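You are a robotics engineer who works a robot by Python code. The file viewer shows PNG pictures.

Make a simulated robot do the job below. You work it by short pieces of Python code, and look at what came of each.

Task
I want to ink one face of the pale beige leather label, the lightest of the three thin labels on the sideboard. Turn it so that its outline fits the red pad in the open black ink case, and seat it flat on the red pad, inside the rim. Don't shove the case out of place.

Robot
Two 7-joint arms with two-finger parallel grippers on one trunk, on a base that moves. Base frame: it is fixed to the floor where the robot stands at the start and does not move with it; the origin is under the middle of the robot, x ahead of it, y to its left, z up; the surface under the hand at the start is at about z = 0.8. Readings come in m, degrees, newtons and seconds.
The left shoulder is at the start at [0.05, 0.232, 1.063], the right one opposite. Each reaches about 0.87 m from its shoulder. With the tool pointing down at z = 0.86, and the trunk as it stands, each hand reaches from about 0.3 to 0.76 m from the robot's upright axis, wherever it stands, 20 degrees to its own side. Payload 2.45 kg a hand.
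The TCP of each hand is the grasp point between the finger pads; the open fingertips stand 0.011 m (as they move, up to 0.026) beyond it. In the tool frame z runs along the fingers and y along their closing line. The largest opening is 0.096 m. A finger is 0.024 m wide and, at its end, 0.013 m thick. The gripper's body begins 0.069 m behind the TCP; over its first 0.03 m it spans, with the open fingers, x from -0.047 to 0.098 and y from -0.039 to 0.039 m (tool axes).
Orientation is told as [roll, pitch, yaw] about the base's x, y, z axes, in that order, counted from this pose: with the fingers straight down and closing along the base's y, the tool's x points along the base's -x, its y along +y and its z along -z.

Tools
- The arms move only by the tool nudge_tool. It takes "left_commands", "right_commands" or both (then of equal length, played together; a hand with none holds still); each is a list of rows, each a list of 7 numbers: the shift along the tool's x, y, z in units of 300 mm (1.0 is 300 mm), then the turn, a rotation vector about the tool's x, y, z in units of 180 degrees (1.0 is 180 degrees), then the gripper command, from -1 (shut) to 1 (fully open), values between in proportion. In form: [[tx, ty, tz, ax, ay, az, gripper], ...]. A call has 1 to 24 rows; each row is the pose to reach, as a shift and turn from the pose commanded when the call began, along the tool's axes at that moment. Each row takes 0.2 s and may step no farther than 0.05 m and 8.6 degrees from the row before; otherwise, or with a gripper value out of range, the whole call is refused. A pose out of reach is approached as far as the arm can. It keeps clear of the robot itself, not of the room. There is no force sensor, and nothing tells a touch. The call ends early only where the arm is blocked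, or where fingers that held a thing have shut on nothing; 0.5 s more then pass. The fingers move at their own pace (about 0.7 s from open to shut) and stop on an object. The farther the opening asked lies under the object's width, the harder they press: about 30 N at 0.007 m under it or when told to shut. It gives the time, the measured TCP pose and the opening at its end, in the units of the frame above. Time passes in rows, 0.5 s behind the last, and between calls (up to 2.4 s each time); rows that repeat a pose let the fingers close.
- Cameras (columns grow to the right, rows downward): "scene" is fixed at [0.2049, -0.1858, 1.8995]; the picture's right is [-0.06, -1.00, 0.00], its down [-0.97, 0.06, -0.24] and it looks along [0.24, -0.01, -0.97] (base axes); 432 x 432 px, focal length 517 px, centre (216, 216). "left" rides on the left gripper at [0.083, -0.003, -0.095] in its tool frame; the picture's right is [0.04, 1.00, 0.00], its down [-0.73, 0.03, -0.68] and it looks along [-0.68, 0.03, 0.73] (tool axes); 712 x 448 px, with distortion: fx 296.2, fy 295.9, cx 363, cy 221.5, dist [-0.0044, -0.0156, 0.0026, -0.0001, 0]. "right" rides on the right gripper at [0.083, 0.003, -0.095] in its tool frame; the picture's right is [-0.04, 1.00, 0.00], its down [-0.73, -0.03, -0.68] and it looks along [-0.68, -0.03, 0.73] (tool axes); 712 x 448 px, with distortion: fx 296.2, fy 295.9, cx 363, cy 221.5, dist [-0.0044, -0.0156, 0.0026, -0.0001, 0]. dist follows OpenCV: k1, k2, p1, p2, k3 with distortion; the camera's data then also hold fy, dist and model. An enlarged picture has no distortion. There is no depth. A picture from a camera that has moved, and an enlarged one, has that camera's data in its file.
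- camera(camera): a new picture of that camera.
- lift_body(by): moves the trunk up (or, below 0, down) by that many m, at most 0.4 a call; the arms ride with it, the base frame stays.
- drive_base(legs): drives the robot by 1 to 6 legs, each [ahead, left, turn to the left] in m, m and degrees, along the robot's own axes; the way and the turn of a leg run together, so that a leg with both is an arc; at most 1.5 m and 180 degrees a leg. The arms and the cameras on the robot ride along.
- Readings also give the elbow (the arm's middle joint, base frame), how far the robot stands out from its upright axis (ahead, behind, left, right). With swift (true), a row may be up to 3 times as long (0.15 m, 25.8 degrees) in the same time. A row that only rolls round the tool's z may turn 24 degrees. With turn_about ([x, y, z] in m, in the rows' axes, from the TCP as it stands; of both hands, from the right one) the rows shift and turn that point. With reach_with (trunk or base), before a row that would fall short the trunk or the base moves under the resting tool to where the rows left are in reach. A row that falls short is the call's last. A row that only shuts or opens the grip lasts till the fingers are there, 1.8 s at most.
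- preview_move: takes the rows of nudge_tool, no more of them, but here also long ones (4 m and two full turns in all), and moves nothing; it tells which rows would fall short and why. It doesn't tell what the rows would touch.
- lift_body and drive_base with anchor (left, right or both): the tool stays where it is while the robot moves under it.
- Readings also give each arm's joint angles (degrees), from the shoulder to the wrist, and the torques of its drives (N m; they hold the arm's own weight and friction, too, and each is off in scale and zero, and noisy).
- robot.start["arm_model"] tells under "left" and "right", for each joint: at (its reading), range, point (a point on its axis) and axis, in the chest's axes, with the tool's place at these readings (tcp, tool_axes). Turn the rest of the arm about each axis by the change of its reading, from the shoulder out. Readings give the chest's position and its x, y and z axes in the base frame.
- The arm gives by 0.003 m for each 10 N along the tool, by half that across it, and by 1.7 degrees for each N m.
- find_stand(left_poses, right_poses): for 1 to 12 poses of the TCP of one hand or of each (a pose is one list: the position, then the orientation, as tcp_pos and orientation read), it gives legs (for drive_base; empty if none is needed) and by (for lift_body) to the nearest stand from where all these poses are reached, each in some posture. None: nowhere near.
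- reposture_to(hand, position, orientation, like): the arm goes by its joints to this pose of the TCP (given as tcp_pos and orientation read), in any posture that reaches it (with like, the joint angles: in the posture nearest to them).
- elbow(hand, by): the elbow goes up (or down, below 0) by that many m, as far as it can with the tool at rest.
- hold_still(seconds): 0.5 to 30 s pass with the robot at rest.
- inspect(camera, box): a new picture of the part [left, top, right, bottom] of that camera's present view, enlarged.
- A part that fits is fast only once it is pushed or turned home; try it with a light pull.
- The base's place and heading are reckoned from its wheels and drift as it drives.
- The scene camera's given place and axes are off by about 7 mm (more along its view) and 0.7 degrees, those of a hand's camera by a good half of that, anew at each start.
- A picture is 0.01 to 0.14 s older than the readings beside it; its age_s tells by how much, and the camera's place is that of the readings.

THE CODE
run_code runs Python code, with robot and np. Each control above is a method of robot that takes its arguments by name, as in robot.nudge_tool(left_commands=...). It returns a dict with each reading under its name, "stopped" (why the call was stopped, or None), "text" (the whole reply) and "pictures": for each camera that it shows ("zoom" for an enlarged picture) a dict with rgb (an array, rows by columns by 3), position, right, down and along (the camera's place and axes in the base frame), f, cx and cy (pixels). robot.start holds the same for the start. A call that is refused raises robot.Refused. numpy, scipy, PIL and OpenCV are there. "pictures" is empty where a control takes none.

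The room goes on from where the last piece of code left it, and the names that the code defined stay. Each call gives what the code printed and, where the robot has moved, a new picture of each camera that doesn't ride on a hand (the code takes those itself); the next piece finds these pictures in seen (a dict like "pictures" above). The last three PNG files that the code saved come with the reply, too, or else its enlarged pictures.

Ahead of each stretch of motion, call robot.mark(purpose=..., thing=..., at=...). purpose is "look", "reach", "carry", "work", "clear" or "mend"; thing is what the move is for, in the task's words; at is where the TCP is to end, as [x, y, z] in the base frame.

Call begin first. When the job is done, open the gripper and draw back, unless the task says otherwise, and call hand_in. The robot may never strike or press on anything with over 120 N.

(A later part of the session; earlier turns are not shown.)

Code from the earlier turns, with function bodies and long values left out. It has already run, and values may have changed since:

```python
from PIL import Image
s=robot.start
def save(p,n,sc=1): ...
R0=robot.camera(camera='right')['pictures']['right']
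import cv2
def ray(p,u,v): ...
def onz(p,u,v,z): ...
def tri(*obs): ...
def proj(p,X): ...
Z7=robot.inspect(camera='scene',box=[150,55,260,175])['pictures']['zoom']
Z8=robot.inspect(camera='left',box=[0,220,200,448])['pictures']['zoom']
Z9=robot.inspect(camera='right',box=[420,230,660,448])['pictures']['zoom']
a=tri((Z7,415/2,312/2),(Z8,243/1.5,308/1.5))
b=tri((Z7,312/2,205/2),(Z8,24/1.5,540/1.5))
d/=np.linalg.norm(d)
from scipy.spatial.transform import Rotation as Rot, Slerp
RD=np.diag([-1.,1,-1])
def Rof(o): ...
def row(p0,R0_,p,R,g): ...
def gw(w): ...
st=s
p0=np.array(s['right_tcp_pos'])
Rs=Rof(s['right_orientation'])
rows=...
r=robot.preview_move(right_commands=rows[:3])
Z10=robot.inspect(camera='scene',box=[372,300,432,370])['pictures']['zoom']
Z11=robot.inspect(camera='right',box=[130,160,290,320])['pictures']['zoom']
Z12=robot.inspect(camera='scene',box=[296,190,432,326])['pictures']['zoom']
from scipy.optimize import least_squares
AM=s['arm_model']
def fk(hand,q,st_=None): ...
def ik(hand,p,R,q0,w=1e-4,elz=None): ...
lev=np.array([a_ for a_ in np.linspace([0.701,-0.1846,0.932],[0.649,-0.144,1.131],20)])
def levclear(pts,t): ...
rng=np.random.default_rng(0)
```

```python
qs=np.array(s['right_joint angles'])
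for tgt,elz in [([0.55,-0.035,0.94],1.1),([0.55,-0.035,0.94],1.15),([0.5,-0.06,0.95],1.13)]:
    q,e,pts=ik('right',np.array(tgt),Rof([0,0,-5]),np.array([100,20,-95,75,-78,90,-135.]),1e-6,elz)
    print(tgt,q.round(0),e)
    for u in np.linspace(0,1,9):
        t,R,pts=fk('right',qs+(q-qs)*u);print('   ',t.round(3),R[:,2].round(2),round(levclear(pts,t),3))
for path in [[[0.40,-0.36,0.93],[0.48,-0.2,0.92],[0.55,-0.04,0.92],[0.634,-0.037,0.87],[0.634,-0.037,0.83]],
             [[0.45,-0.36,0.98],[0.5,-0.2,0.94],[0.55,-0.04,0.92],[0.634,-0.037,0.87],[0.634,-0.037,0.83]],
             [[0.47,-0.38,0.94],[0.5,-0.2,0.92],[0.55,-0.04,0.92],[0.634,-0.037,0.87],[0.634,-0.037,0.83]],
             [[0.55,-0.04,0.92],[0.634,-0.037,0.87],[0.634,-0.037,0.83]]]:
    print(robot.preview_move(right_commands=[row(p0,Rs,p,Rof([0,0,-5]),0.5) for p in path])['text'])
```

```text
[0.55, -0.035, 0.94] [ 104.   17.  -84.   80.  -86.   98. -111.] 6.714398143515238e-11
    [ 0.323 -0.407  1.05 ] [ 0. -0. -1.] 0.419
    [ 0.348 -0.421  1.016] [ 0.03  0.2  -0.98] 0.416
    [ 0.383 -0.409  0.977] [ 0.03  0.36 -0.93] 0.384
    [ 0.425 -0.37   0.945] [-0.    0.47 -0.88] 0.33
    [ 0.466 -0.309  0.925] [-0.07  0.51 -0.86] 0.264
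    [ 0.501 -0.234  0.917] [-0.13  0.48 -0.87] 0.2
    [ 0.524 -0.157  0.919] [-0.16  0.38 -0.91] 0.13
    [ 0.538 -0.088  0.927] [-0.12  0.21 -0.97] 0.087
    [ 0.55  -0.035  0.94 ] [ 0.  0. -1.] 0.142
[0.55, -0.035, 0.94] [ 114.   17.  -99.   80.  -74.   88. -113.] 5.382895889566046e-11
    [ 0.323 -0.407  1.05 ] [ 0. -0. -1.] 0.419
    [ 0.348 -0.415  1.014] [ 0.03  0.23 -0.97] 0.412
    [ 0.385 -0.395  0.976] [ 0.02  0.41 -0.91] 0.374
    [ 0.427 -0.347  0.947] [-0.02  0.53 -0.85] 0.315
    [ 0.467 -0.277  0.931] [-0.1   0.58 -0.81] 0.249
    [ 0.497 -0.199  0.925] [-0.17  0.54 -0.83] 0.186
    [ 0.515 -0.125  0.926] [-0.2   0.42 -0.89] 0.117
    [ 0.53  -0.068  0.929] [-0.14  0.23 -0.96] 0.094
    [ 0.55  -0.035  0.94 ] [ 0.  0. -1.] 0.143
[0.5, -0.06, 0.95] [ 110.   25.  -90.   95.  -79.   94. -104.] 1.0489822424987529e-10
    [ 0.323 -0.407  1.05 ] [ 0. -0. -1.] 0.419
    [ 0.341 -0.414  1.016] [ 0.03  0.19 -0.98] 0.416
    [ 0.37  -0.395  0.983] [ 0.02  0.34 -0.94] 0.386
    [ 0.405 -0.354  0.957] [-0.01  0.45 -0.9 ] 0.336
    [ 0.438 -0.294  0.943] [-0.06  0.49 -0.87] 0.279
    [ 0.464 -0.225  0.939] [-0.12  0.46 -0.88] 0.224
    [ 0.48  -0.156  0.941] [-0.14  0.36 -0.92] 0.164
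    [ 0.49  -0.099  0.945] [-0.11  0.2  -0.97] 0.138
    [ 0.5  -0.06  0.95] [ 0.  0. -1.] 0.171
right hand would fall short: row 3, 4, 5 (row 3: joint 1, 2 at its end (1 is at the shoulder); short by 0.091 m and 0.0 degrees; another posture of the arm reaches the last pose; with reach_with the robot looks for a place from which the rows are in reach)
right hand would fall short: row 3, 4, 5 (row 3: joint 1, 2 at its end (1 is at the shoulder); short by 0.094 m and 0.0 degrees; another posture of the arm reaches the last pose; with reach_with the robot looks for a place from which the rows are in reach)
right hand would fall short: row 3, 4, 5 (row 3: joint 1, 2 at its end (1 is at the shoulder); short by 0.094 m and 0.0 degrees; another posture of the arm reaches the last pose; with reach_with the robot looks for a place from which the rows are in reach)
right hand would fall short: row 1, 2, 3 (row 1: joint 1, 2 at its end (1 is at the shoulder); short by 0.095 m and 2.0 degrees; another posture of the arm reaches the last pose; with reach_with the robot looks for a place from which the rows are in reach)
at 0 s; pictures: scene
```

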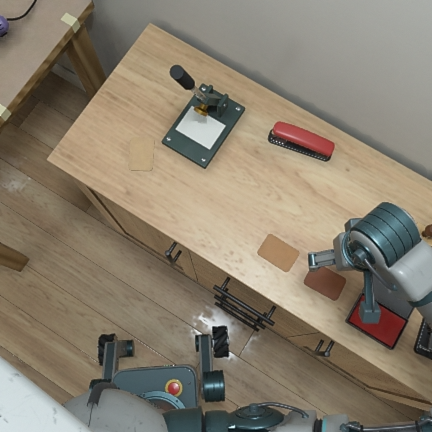

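```python
ZA=robot.inspect(camera='right',box=[290,0,490,160])['pictures']['zoom']
ZB=robot.inspect(camera='right',box=[560,215,640,265])['pictures']['zoom']
ZF=robot.inspect(camera='right',box=[460,155,620,315])['pictures']['zoom']
tgt=[0.51,-0.035,0.95]
q,e,pts=ik('right',np.array(tgt),Rof([0,0,-5]),np.array([100,20,-95,75,-78,90,-115.]),1e-6,1.12)
print(q,min(levclear(fk('right',qs+(q-qs)*u)[2],fk('right',qs+(q-qs)*u)[0]) for u in np.linspace(0,1,30)))
robot.mark(purpose='reach',thing='pale beige leather label',at=tgt)
st=robot.reposture_to(hand='right',position=tgt,orientation=[0,0,-5],like=[float(x) for x in q])
print(st['text'])
R1r=robot.camera(camera='right');R1=R1r['pictures']['right'];save(R1,'r.png',1.5)
st1=st
```

```text
[ 107.8476   20.0786  -87.3957   90.266   -81.0232   95.7733 -104.1541] 0.12246890595610666
time_s: 4.0
left_tcp_pos: [0.3299, 0.305, 1.0514]
left_orientation: [0.0, 0.1, 0.0]
left_gripper_width: 0.096
left_joint angles: [12.3, 132.4, 16.4, 127.9, -44.7, 78.5, -141.9]
left_joint torques: [6.61, 7.29, 4.52, -4.57, 0.17, 0.09, -0.03]
left_elbow: [0.0629, 0.4786, 1.3012]
right_tcp_pos: [0.5093, -0.0352, 0.9495]
right_orientation: [0.1, 0.0, -5.0]
right_gripper_width: 0.0958
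right_joint angles: [107.5, 20.7, -86.1, 91.5, -81.4, 96.6, -103.4]
right_joint torques: [20.89, 0.36, 8.95, -0.85, 0.02, 0.08, -0.05]
right_elbow: [0.3757, -0.3249, 1.1166]
trunk travel left (down, up): [-0.233, 0.334]
robot x, y, heading: [-0.0007, -0.0009, 0.1]
stands out: [0.558, 0.298, 0.564, 0.388]
chest position: [0.0343, 0.0026, 1.0655]
chest axes: [[0.9887, -0.0002, -0.1497], [0.0, 1.0, -0.0015], [0.1497, 0.0015, 0.9887]]
at 4 s; pictures: scene, r.png
```

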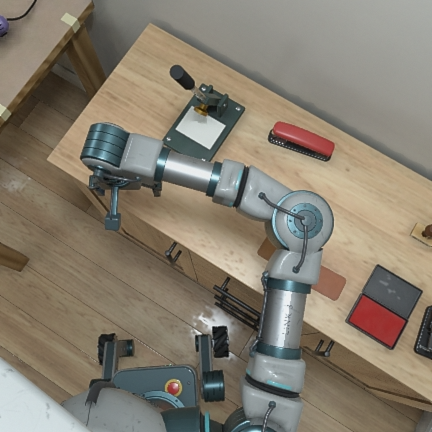

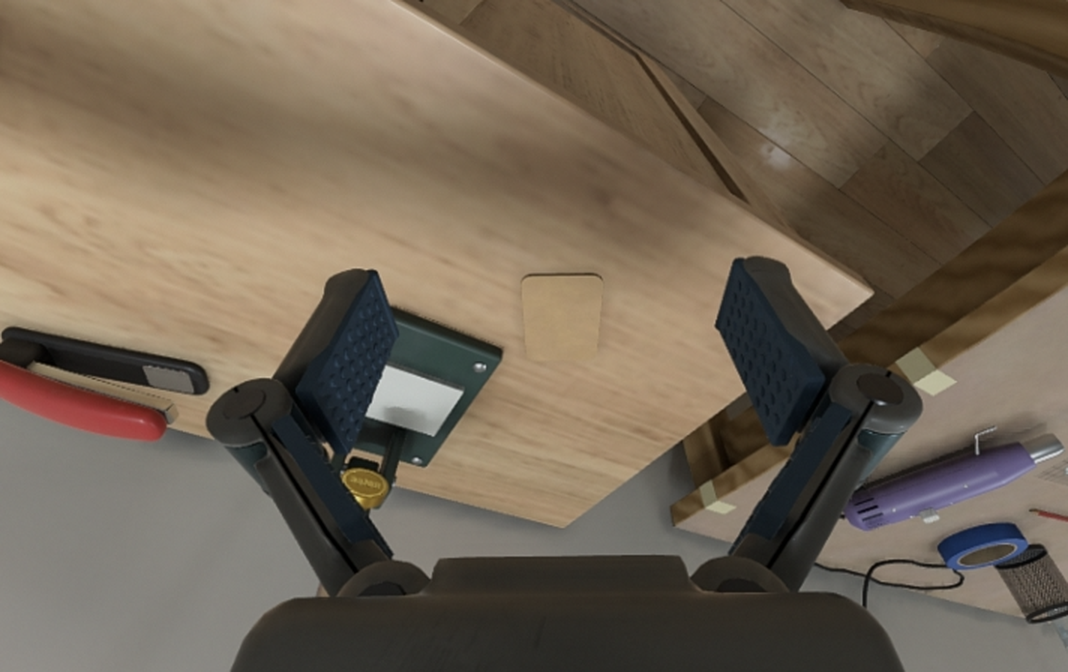

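```python
def zoom(cam,box,n=None,sc=None):
    z=robot.inspect(camera=cam,box=box)['pictures']['zoom']
    if n: save(z,n,sc or (2 if cam=='scene' else 1.5))
    return z
C1=zoom('scene',[340,282,412,354],'c1.png')
C2=zoom('scene',[332,255,432,355],'c2.png')
Y1=zoom('right',[300,170,420,246],'y1.png')
print({k:v for k,v in Y1.items() if k!='rgb'})
```

```text
{'position': array([ 0.4282, -0.0232,  1.0444]), 'right': array([0.1252, 0.9921, 0.0007]), 'down': array([ 0.7286, -0.0925,  0.6786]), 'along': array([ 0.6734, -0.0845, -0.7344]), 'f': 1746.4, 'cx': 373.5, 'cy': 304.3, 'age_s': 0.102}
at 4 s; pictures: c1.png, c2.png, y1.png
```

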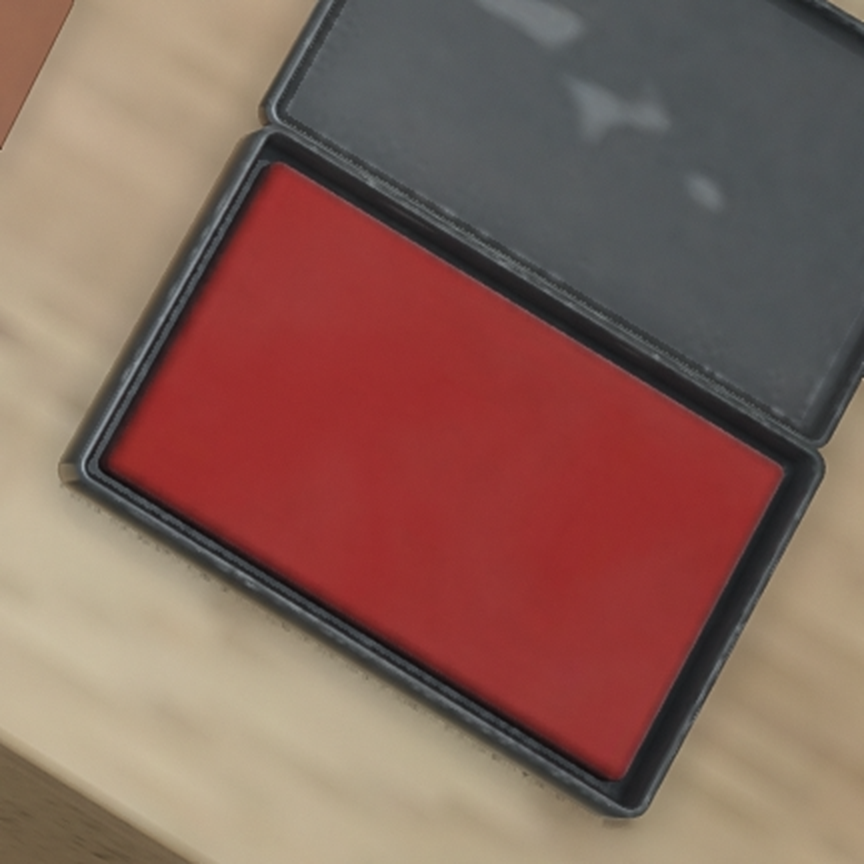

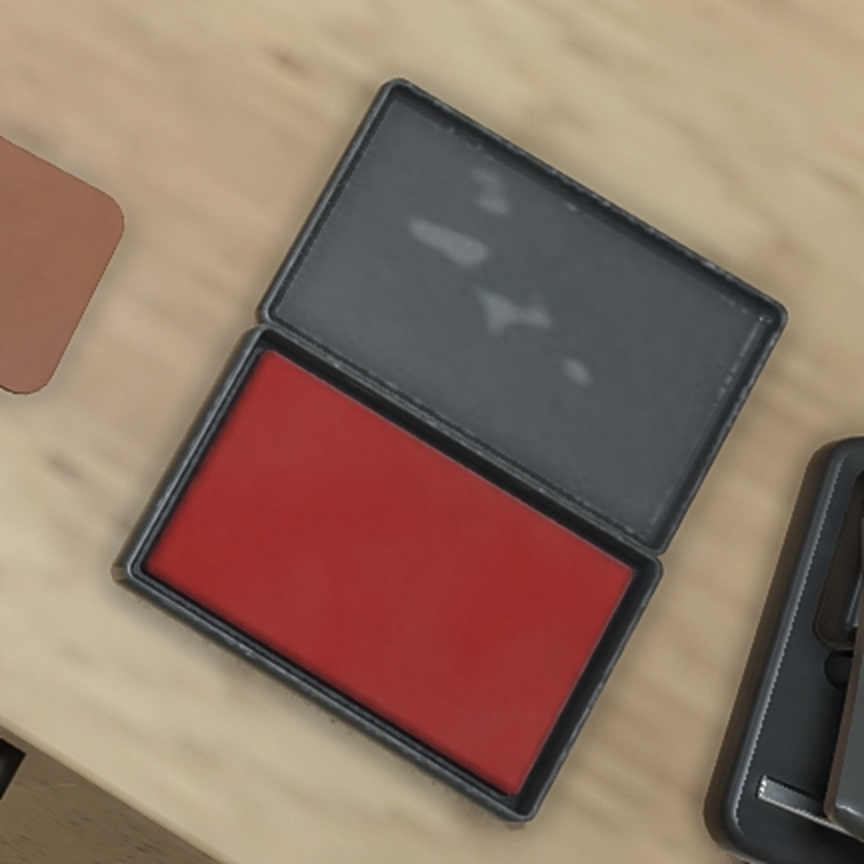

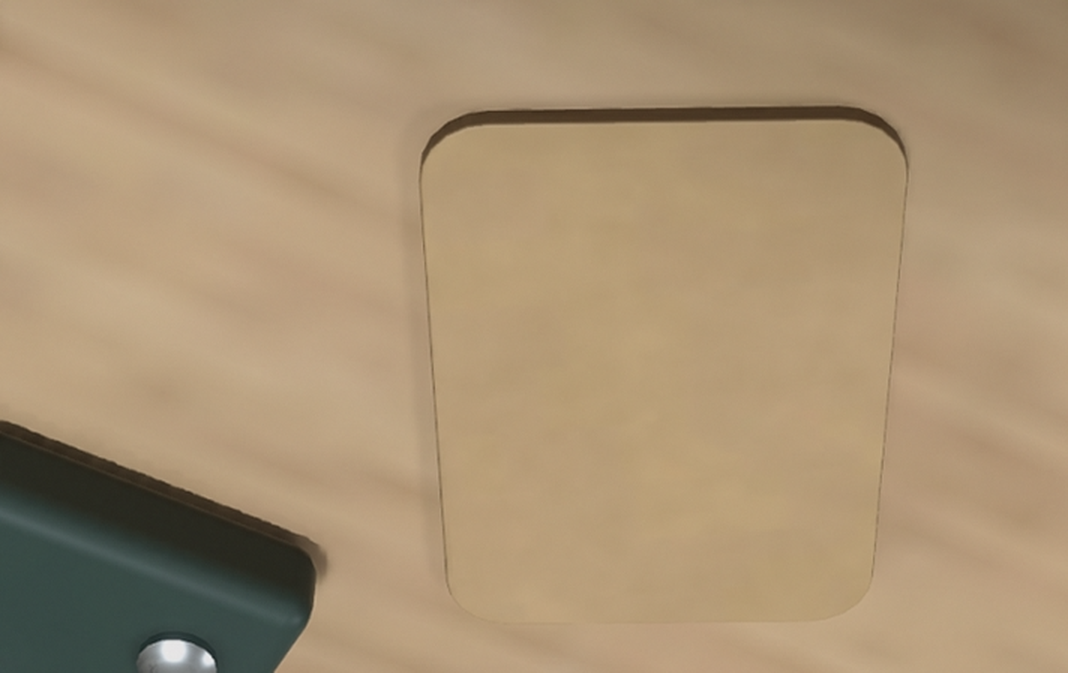

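```python
FL=zoom('right',[190,165,310,241],'fl.png')
FR=zoom('right',[440,160,560,236],'fr.png')
for z in (0.803,0.807,0.811):
    P=np.array([onz(Y1,u/1.5,v/1.5,z) for u,v in [(417,126),(911,119),(869,620),(451,625)]])
    print(z,P.mean(0),np.linalg.norm(P-np.roll(P,1,0),axis=1))
print(tri((Z9,1025/1.5,58/1.5),(R1,875/1.5,293/1.5)))
print(tri((Z9,399/1.5,196/1.5),(R1,434/1.5,436/1.5)))
# extra zoom tiles for calibration
T1=[zoom('right',b) for b in ([0,0,240,151],[200,0,440,151],[0,120,240,271],[240,130,480,281],[240,230,480,381],[420,100,660,251])]
SC=[zoom('scene',b) for b in ([230,100,374,244],[100,20,244,164],[130,160,274,304],[288,160,432,304],[288,260,432,404])]
save(ZB,'zb.png',1.5)
```

```text
0.803 [ 0.6407 -0.0373  0.803 ] [0.0812 0.0554 0.0812 0.0557]
0.807 [ 0.6372 -0.0371  0.807 ] [0.0798 0.0545 0.0799 0.0548]
0.811 [ 0.6337 -0.0369  0.811 ] [0.0785 0.0536 0.0785 0.0539]
(array([0.6348, 0.173 , 0.8108]), [0.0005, 0.0005])
(array([ 0.7377, -0.1574,  0.826 ]), [0.0009, 0.0009])
at 4 s; pictures: fl.png, fr.png, zb.png
```

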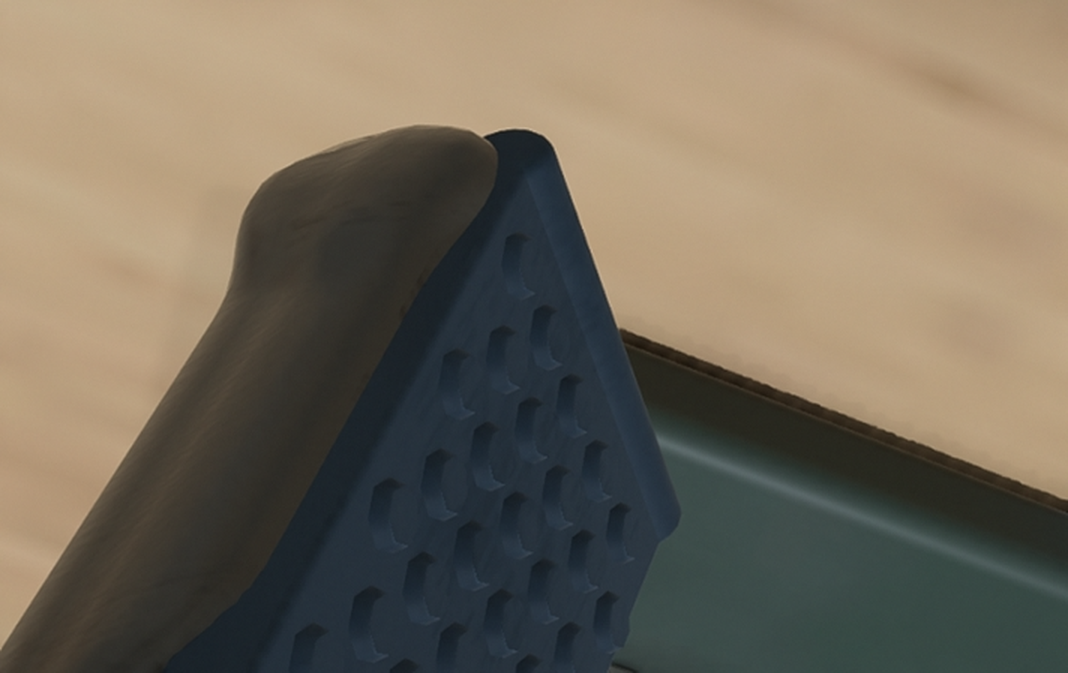

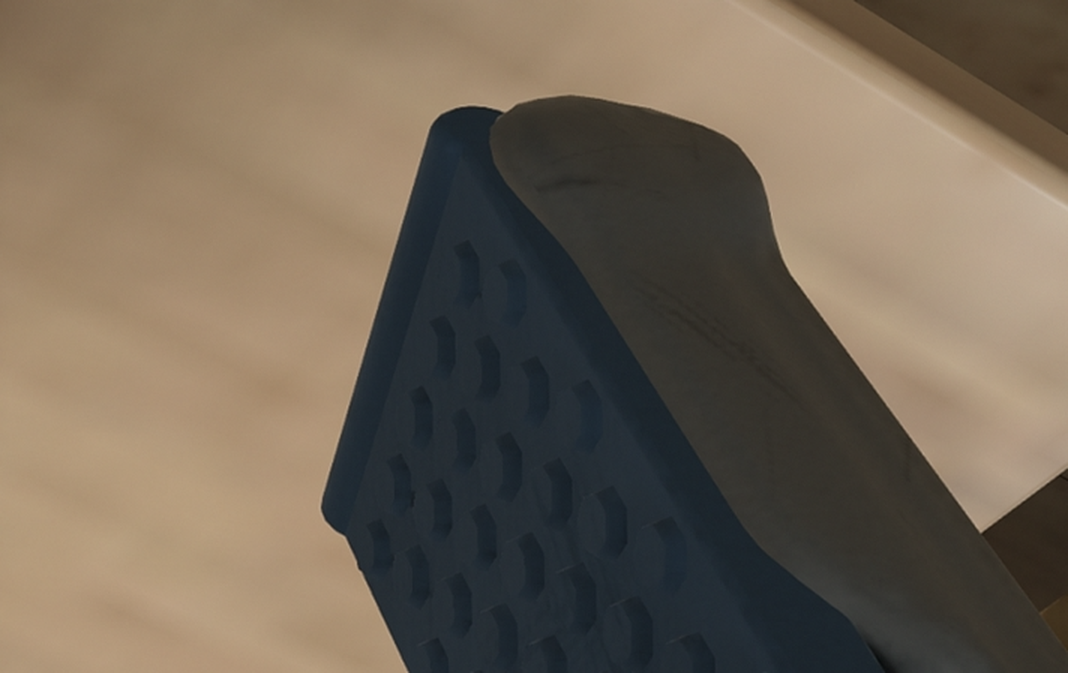

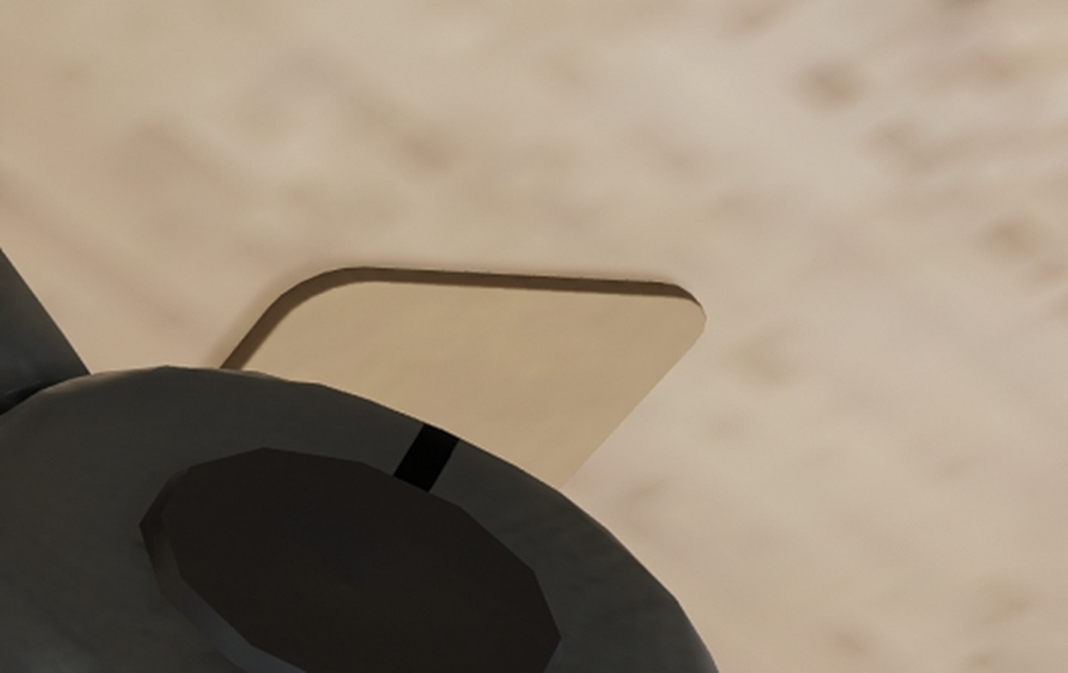

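```python
def totool(p,st_):
    R=Rof(st_['right_orientation']);t=np.array(st_['right_tcp_pos'])
    q=dict(p);q['position']=R.T@(np.array(p['position'])-t)
    for k in('right','down','along'):q[k]=R.T@np.array(p[k])
    return q
def ony(p,u,v,y):
    o,d=ray(p,u,v);return o+d*(y-o[1])/d[1]
for p,s_ in((R0,s),(R1,st1)):
    q=totool(p,s_);print([q[k] for k in('position','right','down','along')])
fl=totool(FL,st1);fr=totool(FR,st1)
print('L flat corner',ony(fl,527/1.5,178/1.5,-0.048),ony(fl,660/1.5,540/1.5,-0.048))
print('L tip edge',ony(fl,553/1.5,150/1.5,-0.0485),ony(fl,680/1.5,510/1.5,-0.0485))
print('R flat corner',ony(fr,461/1.5,156/1.5,0.048),ony(fr,346/1.5,534/1.5,0.048))
print('R tip edge',ony(fr,431/1.5,128/1.5,0.0485),ony(fr,321/1.5,505/1.5,0.0485))
z11=totool(Z11,s)
print('L base corners',ony(z11,530/1.5,432/1.5,-0.048),ony(z11,638/1.5,592/1.5,-0.048))
print(proj(fl,[[0.012,-0.048,0.011],[-0.012,-0.048,0.011]])*1.5,proj(fr,[[0.012,0.048,0.011],[-0.012,0.048,0.011]])*1.5)
def bright(p,n,sc=1.5,g=0.55):
    im=(255*(np.asarray(p['rgb'])/255.)**g).astype('uint8');im=Image.fromarray(im);im.resize((int(im.width*sc),int(im.height*sc)),Image.LANCZOS).save(n)
bright(ZF,'zf.png');bright(Z11,'z11.png')
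```

```text
[array([ 0.0831,  0.0028, -0.0959]), array([-0.0371,  0.9993,  0.0005]), array([-0.7335, -0.0269, -0.6792]), array([-0.6787, -0.0255,  0.734 ])]
[array([ 0.0818,  0.0051, -0.0949]), array([-0.0383,  0.9992,  0.001 ]), array([-0.7339, -0.0275, -0.6786]), array([-0.6782, -0.0268,  0.7344])]
L flat corner [ 0.0075 -0.048   0.0114] [-0.0175 -0.048   0.0115]
L tip edge [ 0.0059 -0.0485  0.0162] [-0.0194 -0.0485  0.0161]
R flat corner [ 0.0212  0.048  -0.008 ] [ 0.0008  0.048  -0.0082]
R tip edge [ 0.0197  0.0485 -0.0038] [-0.0012  0.0485 -0.004 ]
L base corners [ 0.0132 -0.048  -0.0371] [-0.01   -0.048  -0.0361]
[[496.9518 108.0125]
 [631.4542 473.979 ]] [[283.7431  90.317 ]
 [189.6522 469.4204]]
at 4 s; pictures: zf.png, z11.png
```

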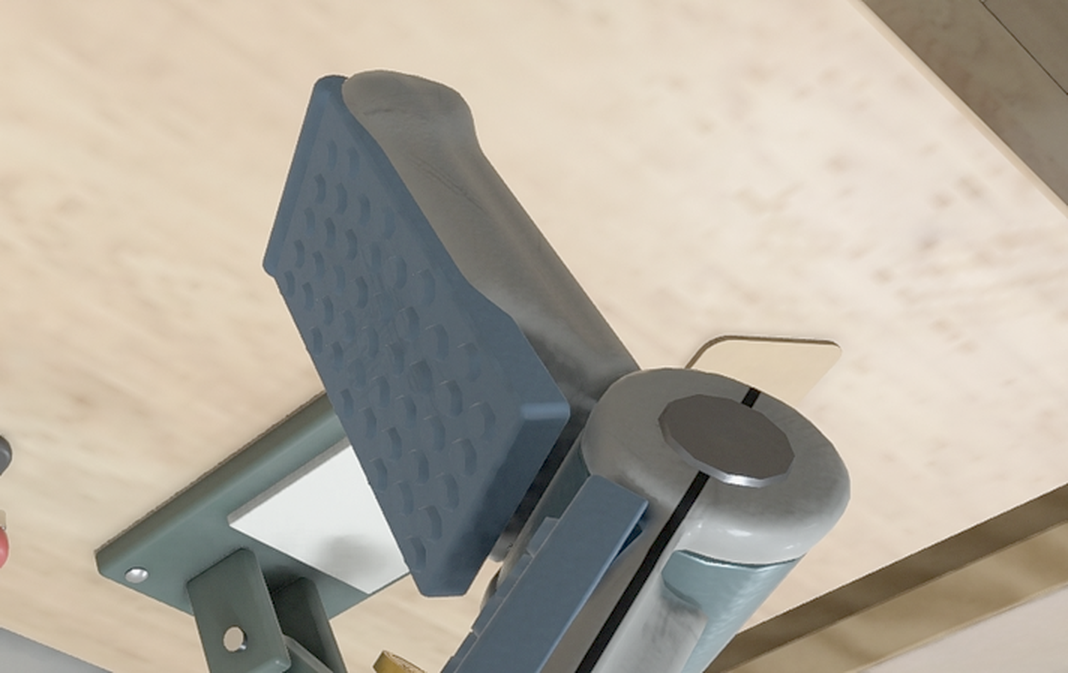

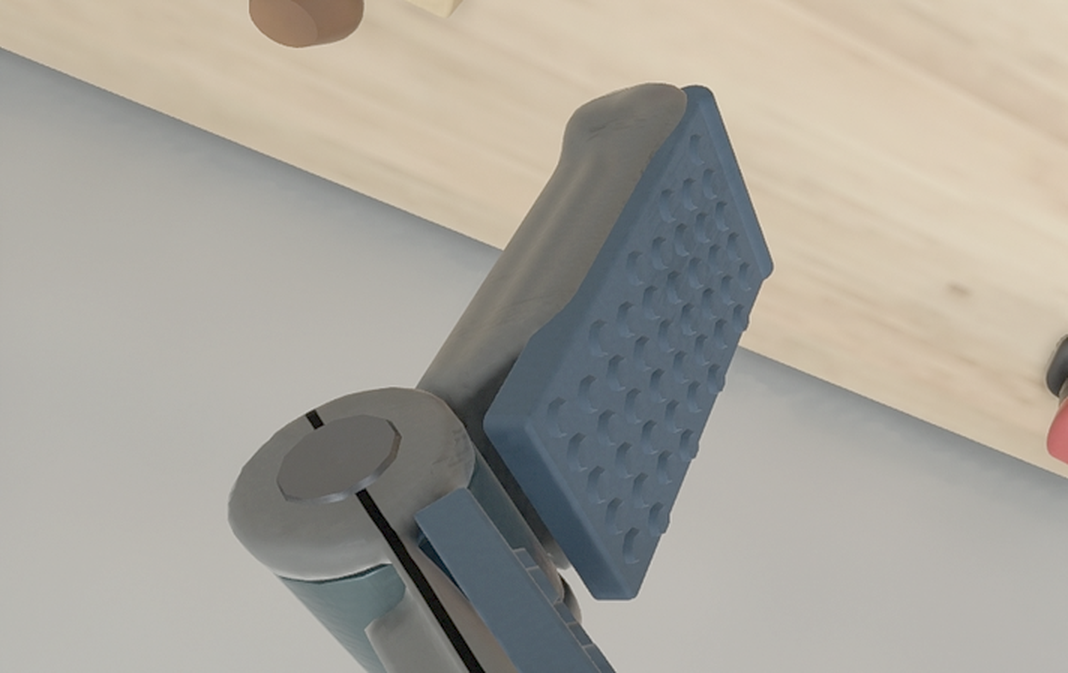

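```python
P=np.array([onz(Y1,u/1.5,v/1.5,0.807) for u,v in [(417,126),(911,119),(869,620),(451,625)]])
dl=(P[3]+P[2]-P[0]-P[1]);ds=(P[1]+P[2]-P[0]-P[3]);print(np.degrees(np.arctan2(dl[1],dl[0])),np.degrees(np.arctan2(ds[1],ds[0]))-90)
print(R1r.get('right_tcp_pos'))
cmd=dict(p=np.array(tgt,float),R=Rof([0,0,-5]),w=0.096)
def ease(u): return u*u*(3-2*u)
def plan(p,o,w,n):
    R=Rof(o);sl=Slerp([0,1],Rot.from_matrix([cmd['R'],R]));out=[]
    for i in range(1,n+1):
        u=ease(i/n)
        out.append((cmd['p']+(np.array(p)-cmd['p'])*u,sl(u).as_matrix(),w))
    return out
def rows_of(path): return [row(cmd['p'],cmd['R'],p,R,gw(w)) for p,R,w in path]
def show(r):
    print({k:r[k] for k in('stopped','time_s','right_tcp_pos','right_orientation','right_gripper_width','right_joint angles','right_joint torques','right_elbow','chest position')})
def go(path):
    global st
    r=robot.nudge_tool(right_commands=rows_of(path));st=r
    cmd.update(p=np.array(path[-1][0]),R=path[-1][1],w=path[-1][2]);show(r);return r
path=plan([0.636,-0.037,0.862],[0,0,-5.3],0.068,9)
pv=robot.preview_move(right_commands=rows_of(path));print(pv['text'])
if 'fall short' not in pv['text'] or 'no row' in pv['text'] or 'none' in pv['text']:
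    robot.mark(purpose='reach',thing='pale beige leather label',at=[0.636,-0.037,0.862])
    st2=go(path)
    R2=robot.camera(camera='right')['pictures']['right'];save(R2,'r.png',1.5)
    print(totool(R2,st2)['position'],R2['position'])
```

```text
-6.030321639051845 -6.23744238318271
None
every row is in reach
{'stopped': None, 'time_s': 6.1, 'right_tcp_pos': [0.635, -0.0372, 0.8622], 'right_orientation': [-0.2, 0.2, -5.4], 'right_gripper_width': 0.0679, 'right_joint angles': [99.6, 8.1, -90.6, 55.5, -88.8, 90.4, -127.3], 'right_joint torques': [24.09, 0.45, 6.91, 0.42, -0.05, -0.03, -0.02], 'right_elbow': [0.3934, -0.2481, 1.069], 'chest position': [0.0347, 0.0028, 1.0655]}
[ 0.081   0.0028 -0.0944] [ 0.555  -0.0265  0.9569]
at 6 s; pictures: scene, r.png
```

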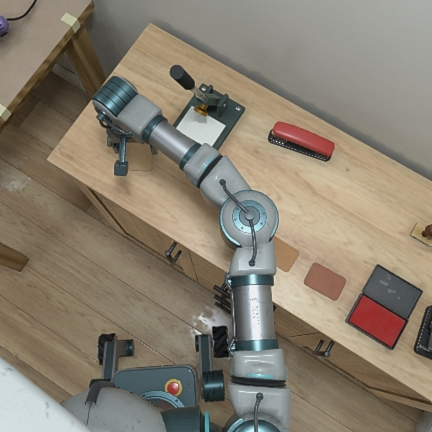

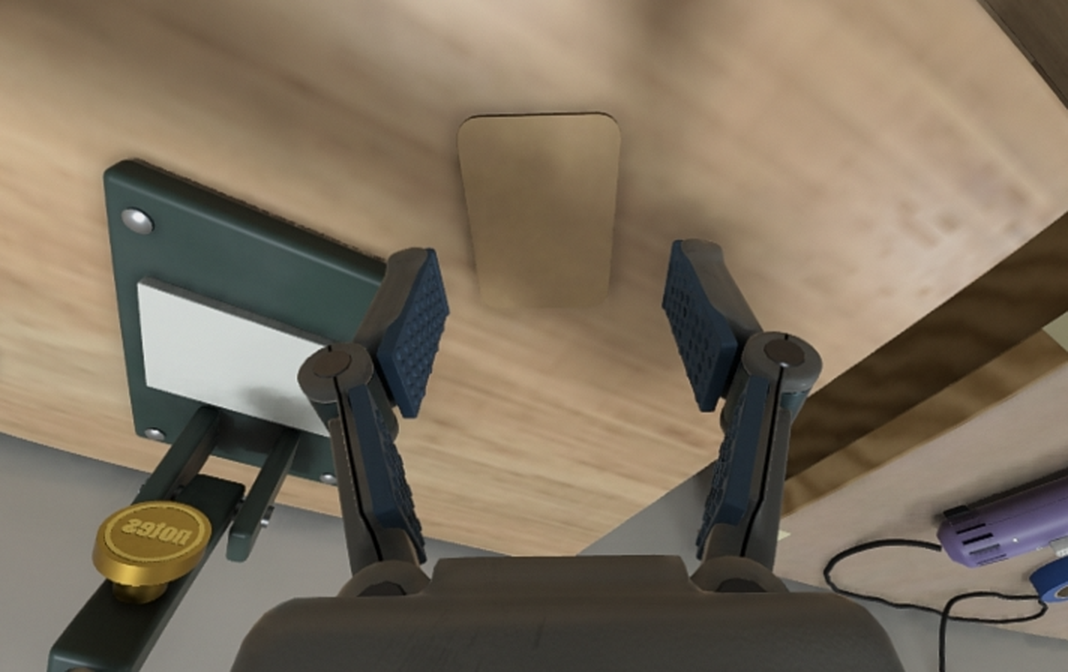

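```python
Y2=zoom('right',[240,60,500,224]);bright(Y2,'y2.png',2,0.8)
FL2=zoom('right',[220,155,340,231]);bright(FL2,'fl.png')
FR2=zoom('right',[400,150,520,226]);bright(FR2,'fr.png')
T2=[zoom('right',b) for b in ([40,90,280,241],[40,200,280,351],[470,60,710,211])]
```

```text
at 6 s; pictures: y2.png, fl.png, fr.png
```

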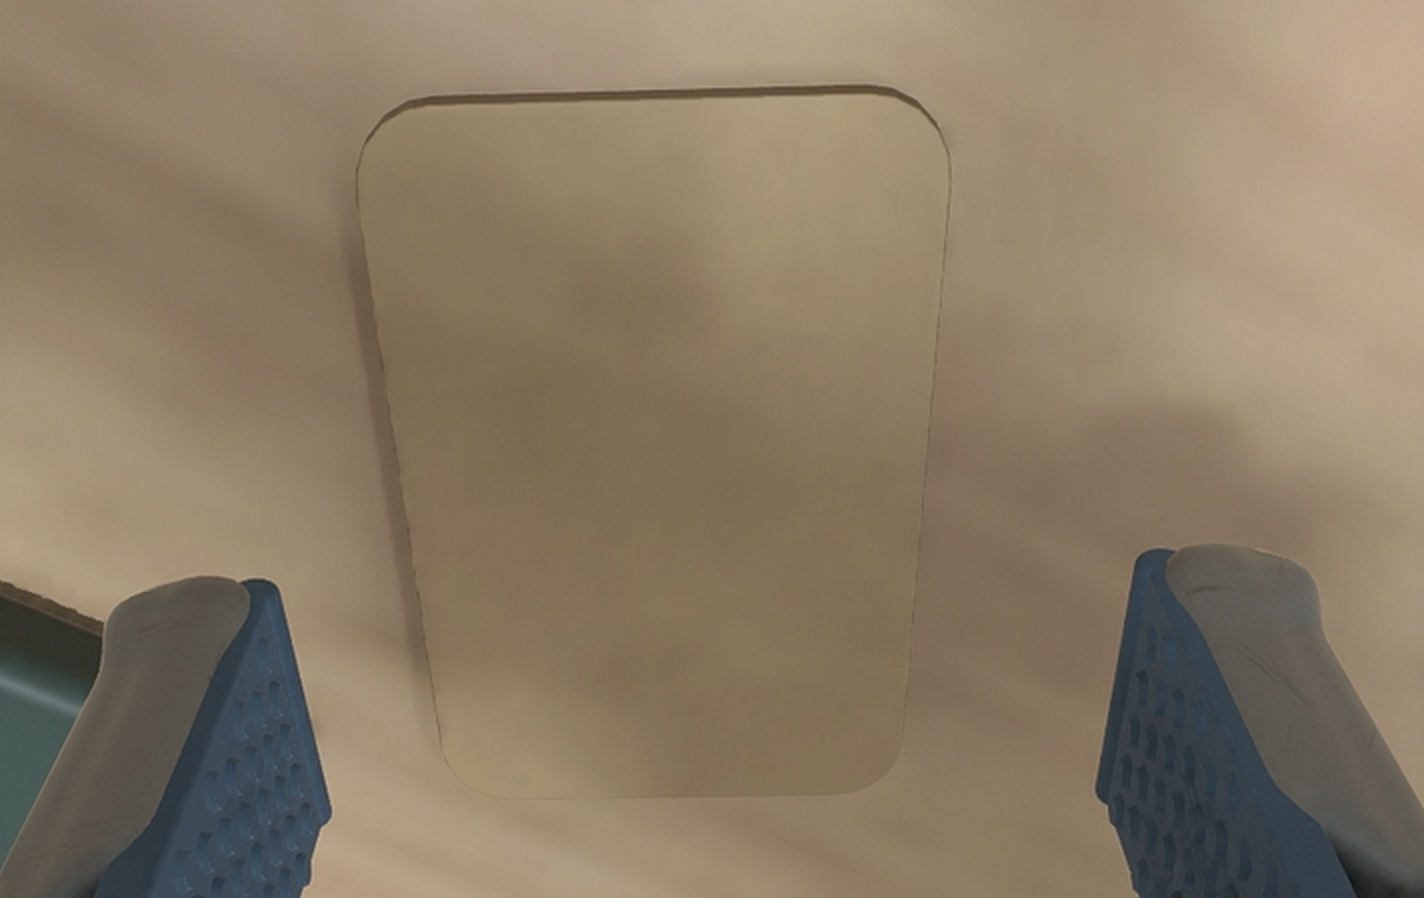

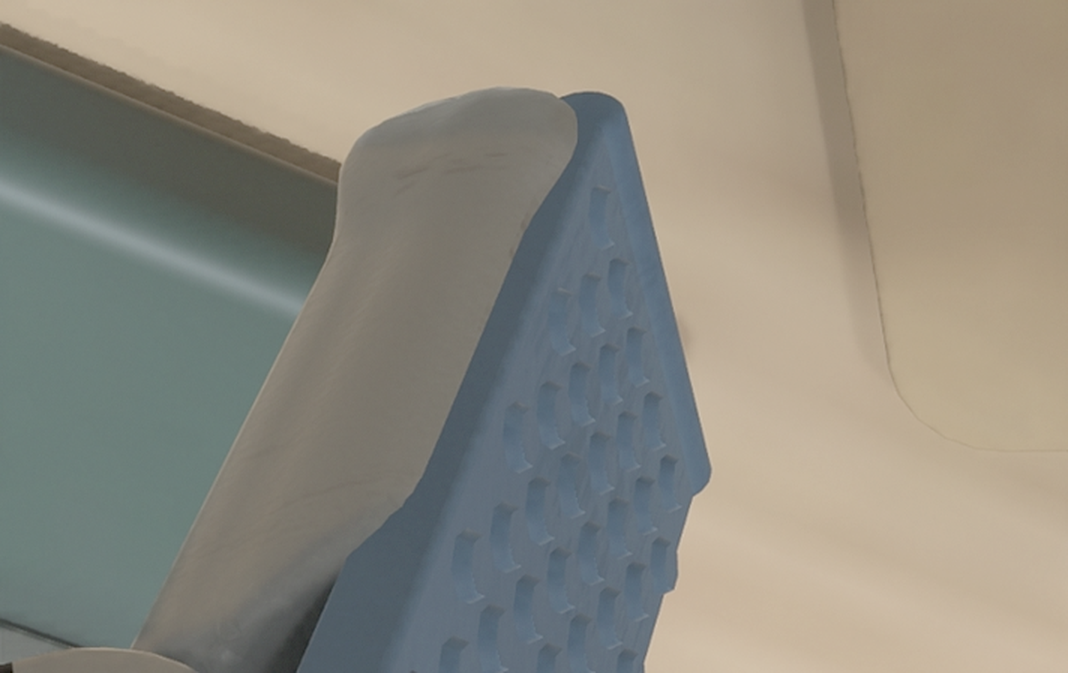

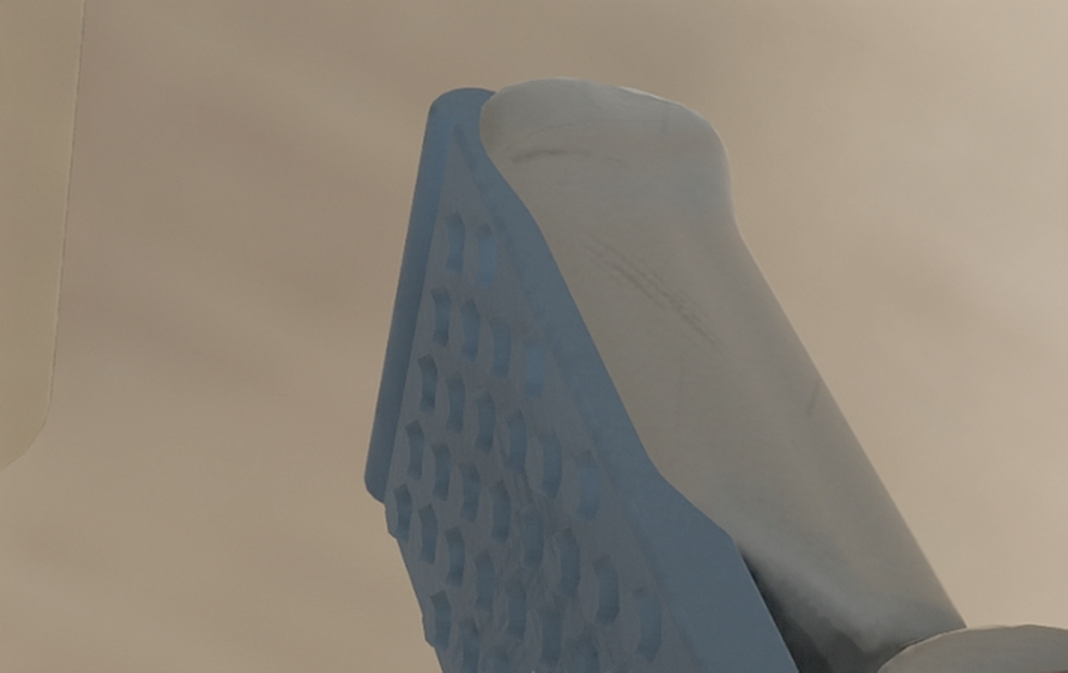

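```python
def camR(p): 
    M=np.array([p['right'],p['down'],p['along']]).T;u,_,vt=np.linalg.svd(M);return u@vt
Rm=Rot.from_matrix([camR(totool(p,s_)) for p,s_ in((R0,s),(R1,st1),(R2,st2))]).mean().as_matrix()
tm=np.array([0.083,0.003,-0.095])
def toolpose(p,s_):
    R=camR(p)@Rm.T;t=np.array(p['position'])-R@tm
    R2_=Rot.from_matrix([R,Rof(s_['right_orientation'])]).mean().as_matrix()
    return (t+np.array(s_['right_tcp_pos']))/2,R2_
views=[toolpose(R0,s),toolpose(R1,st1),toolpose(R2,st2)]
print([v[0] for v in views])
def nrm(p,u,v,sc):
    u=u/sc;v=v/sc
    if 'dist' in p:
        K=np.array([[p['f'],0,p['cx']],[0,p['fy'],p['cy']],[0,0,1]])
        return cv2.undistortPoints(np.array([[[u,v]]],float),K,np.array(p['dist'],float))[0,0]
    return np.array([(u-p['cx'])/p['f'],(v-p['cy'])/p['f']])
# label edges: (view, side, normalised px); sides: 0 near(-L/2),1 far,2 -W/2,3 +W/2
E=[(1,0,nrm(Y1,500,125,1.5)),(1,0,nrm(Y1,830,120,1.5)),(1,1,nrm(Y1,520,624,1.5)),(1,1,nrm(Y1,800,621,1.5)),
   (1,2,nrm(Y1,422,200,1.5)),(1,2,nrm(Y1,447,570,1.5)),(1,3,nrm(Y1,905,190,1.5)),(1,3,nrm(Y1,873,570,1.5)),
   (2,0,nrm(Y2,440,105,2)),(2,0,nrm(Y2,870,94,2)),(2,1,nrm(Y2,520,799,2)),(2,1,nrm(Y2,830,795,2)),
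   (2,2,nrm(Y2,358,200,2)),(2,2,nrm(Y2,441,745,2)),(2,3,nrm(Y2,950,185,2)),(2,3,nrm(Y2,904,735,2)),
   (0,0,nrm(ZB,380,281,1.5)),(0,0,nrm(ZB,660,295,1.5)),(0,3,nrm(ZB,690,350,1.5)),(0,3,nrm(ZB,580,470,1.5))]
# finger lip ends: (opening index, xsign, ysign, px)
Wd=[0.0959,0.0679]
F=[(0,1,-1,nrm(FL,553,150,1.5)),(0,-1,-1,nrm(FL,680,510,1.5)),(0,1,1,nrm(FR,431,128,1.5)),(0,-1,1,nrm(FR,321,505,1.5)),
   (1,1,-1,nrm(FL2,625,110,1.5)),(1,-1,-1,nrm(FL2,711,468,1.5)),(1,1,1,nrm(FR2,430,108,1.5)),(1,-1,1,nrm(FR2,365,477,1.5))]
PT=[[(0,nrm(Z9,1025,58,1.5)),(1,nrm(R1,875,293,1.5))],
    [(0,nrm(Z9,399,196,1.5)),(1,nrm(R1,434,436,1.5))],
    [(0,nrm(Z9,301,149,1.5)),(2,nrm(R2,146,386,1.5))],
    [(0,nrm(Z9,235,183,1.5)),(2,nrm(R2,154,434,1.5))]]
def cam(x,i):
    Rc=Rot.from_rotvec(x[3:6]).as_matrix()@Rm;tc=tm+x[:3]
    if i is None:return tc,Rc
    n=x[20+6*i:26+6*i];t,R=views[i];R=Rot.from_rotvec(n[3:]).as_matrix()@R;t=t+n[:3]
    return t+R@tc,R@Rc
def res(x,verbose=False):
    e=[*x[:3]/0.003,*x[3:6]/np.radians(0.4)]
    for i in range(len(views)):
        n=x[20+6*i:26+6*i];e+=[*n[:3]/0.0007,*n[3:]/np.radians(0.1)]
    cx,cy,z,yaw,L,W=x[6:12];u=np.array([np.cos(yaw),np.sin(yaw),0]);v=np.array([-u[1],u[0],0])
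    e1=[]
    for i,sd,n in E:
        t,R=cam(x,i);d=R@[*n,1];k=(z-t[2])/d[2];P=t+d*k-[cx,cy,z]
        e1.append([P@u+L/2,P@u-L/2,P@v+W/2,P@v-W/2][sd]/(k*0.001))
    a,dy=x[12:14];zs=x[14:16];t,R=cam(x,None);e2=[]
    for j,sx,sy,n in F:
        c=R.T@(np.array([sx*a,sy*(Wd[j]/2+dy),zs[j]])-t);e2+=[*(c[:2]/c[2]-n)/[0.0007,0.002]]
    e+=[(zs[0]-0.0105)/0.0007,(dy-0.0001)/0.0005,*x[16:20]]
    e3=[]
    for ob in PT:
        A=np.zeros((3,3));b=np.zeros(3)
        for i,n in ob:
            t,R=cam(x,i);d=R@[*n,1];d/=np.linalg.norm(d);M=np.eye(3)-np.outer(d,d);A+=M;b+=M@t
        X=np.linalg.solve(A,b)
        if verbose:print(X)
        for i,n in ob:
            t,R=cam(x,i);c=R.T@(X-t);e3+=[*(c[:2]/c[2]-n)/0.003]
    if verbose:print(np.round(e,1),np.round(e1,1),np.round(e2,1),np.round(e3,1),sep='\n')
    return np.array(e+e1+e2+e3)
x0=np.zeros(38);x0[6:16]=[0.637,-0.037,0.807,-0.1,0.08,0.055,0.011,0,0.0105,0.02]
sol=least_squares(res,x0,x_scale=0.001);X=sol.x;res(X,True)
sd=np.sqrt(np.diag(np.linalg.inv(sol.jac.T@sol.jac)))
print('mount',X[:3],np.degrees(X[3:6]));print('label',X[6:12],np.degrees(X[9]));print('finger',X[12:16]);print(sd[:16])
print('tool now',views[2][0]+X[32:35],np.degrees(X[35:38]))
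```

```text
[array([ 0.3265, -0.4062,  1.0477]), array([ 0.51  , -0.0342,  0.9494]), array([ 0.636 , -0.0375,  0.8619])]
[0.6453 0.1761 0.7946]
[ 0.7408 -0.1639  0.8179]
[ 0.6868 -0.2374  0.8186]
[ 0.7283 -0.2702  0.8139]
[-1.1 -0.6  1.5  0.9  0.7  0.5  0.1 -0.3 -0.2 -0.5  0.  -0.2  0.4 -0.
  0.1  0.1 -0.1 -0.2 -0.5  0.3  0.1  0.   0.2  0.1 -0.3  0.4 -0.   0.
 -0.   0. ]
[ 0.1 -0.3  0.1 -0.  -0.1 -0.2 -0.1  0.2  0.   0.1 -0.2  0.2  0.5 -0.5
 -0.5  0.5  0.2 -0.3 -0.   0.2]
[-0.2 -0.2  0.7 -0.  -0.3  0.3  0.3  0.1 -0.3 -0.1 -0.1 -0.2 -0.2  0.1
  0.2 -0.1]
[ 0.1 -0.2 -0.1  0.3  0.   0.1  0.  -0.2 -0.   0.   0.  -0.   0.   0.1
  0.  -0.1]
mount [-0.0033 -0.0018  0.0044] [0.354  0.2829 0.1899]
label [ 0.6396 -0.0423  0.8006 -0.1101  0.0798  0.0548] -6.3089841539532365
finger [0.0115 0.0003 0.0103 0.0204]
[0.0005 0.0004 0.0009 0.0025 0.0032 0.0017 0.0012 0.0006 0.0015 0.0029
 0.0006 0.0004 0.0001 0.0002 0.0007 0.0008]
tool now [ 0.6356 -0.0373  0.862 ] [0.0042 0.0183 0.0077]
at 6 s; pictures: none, as the robot has not moved
```

```python
g=[0.6398,-0.0422,0.8225]
robot.mark(purpose='reach',thing='pale beige leather label',at=g)
a1=plan([g[0],g[1],0.845],[0,0,-6.3],0.064,3)
path=[]
for i,u in enumerate([ease(k/6) for k in range(1,7)]):
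    p,R,w=a1[min(i,2)];path.append((np.array([p[0],p[1],0.862+(g[2]-0.862)*u]),R,w))
st3=go(path)
R3=robot.camera(camera='right')['pictures']['right']
Y3=zoom('right',[240,100,500,264]);bright(Y3,'y3.png',2,0.7)
FL3=zoom('right',[225,150,345,226]);bright(FL3,'fl.png')
FR3=zoom('right',[395,145,515,221]);bright(FR3,'fr.png')
print(toolpose(R3,st3)[0])
```

```text
{'stopped': None, 'time_s': 7.8, 'right_tcp_pos': [0.6399, -0.0419, 0.8222], 'right_orientation': [-0.1, 0.1, -6.3], 'right_gripper_width': 0.0643, 'right_joint angles': [96.3, 8.0, -91.9, 54.0, -90.5, 86.9, -127.6], 'right_joint torques': [23.95, 0.14, 6.9, 0.37, -0.06, 0.04, -0.02], 'right_elbow': [0.3945, -0.246, 1.0524], 'chest position': [0.0347, 0.003, 1.0655]}
[ 0.6402 -0.0413  0.8218]
at 8 s; pictures: scene, y3.png, fl.png, fr.png
```

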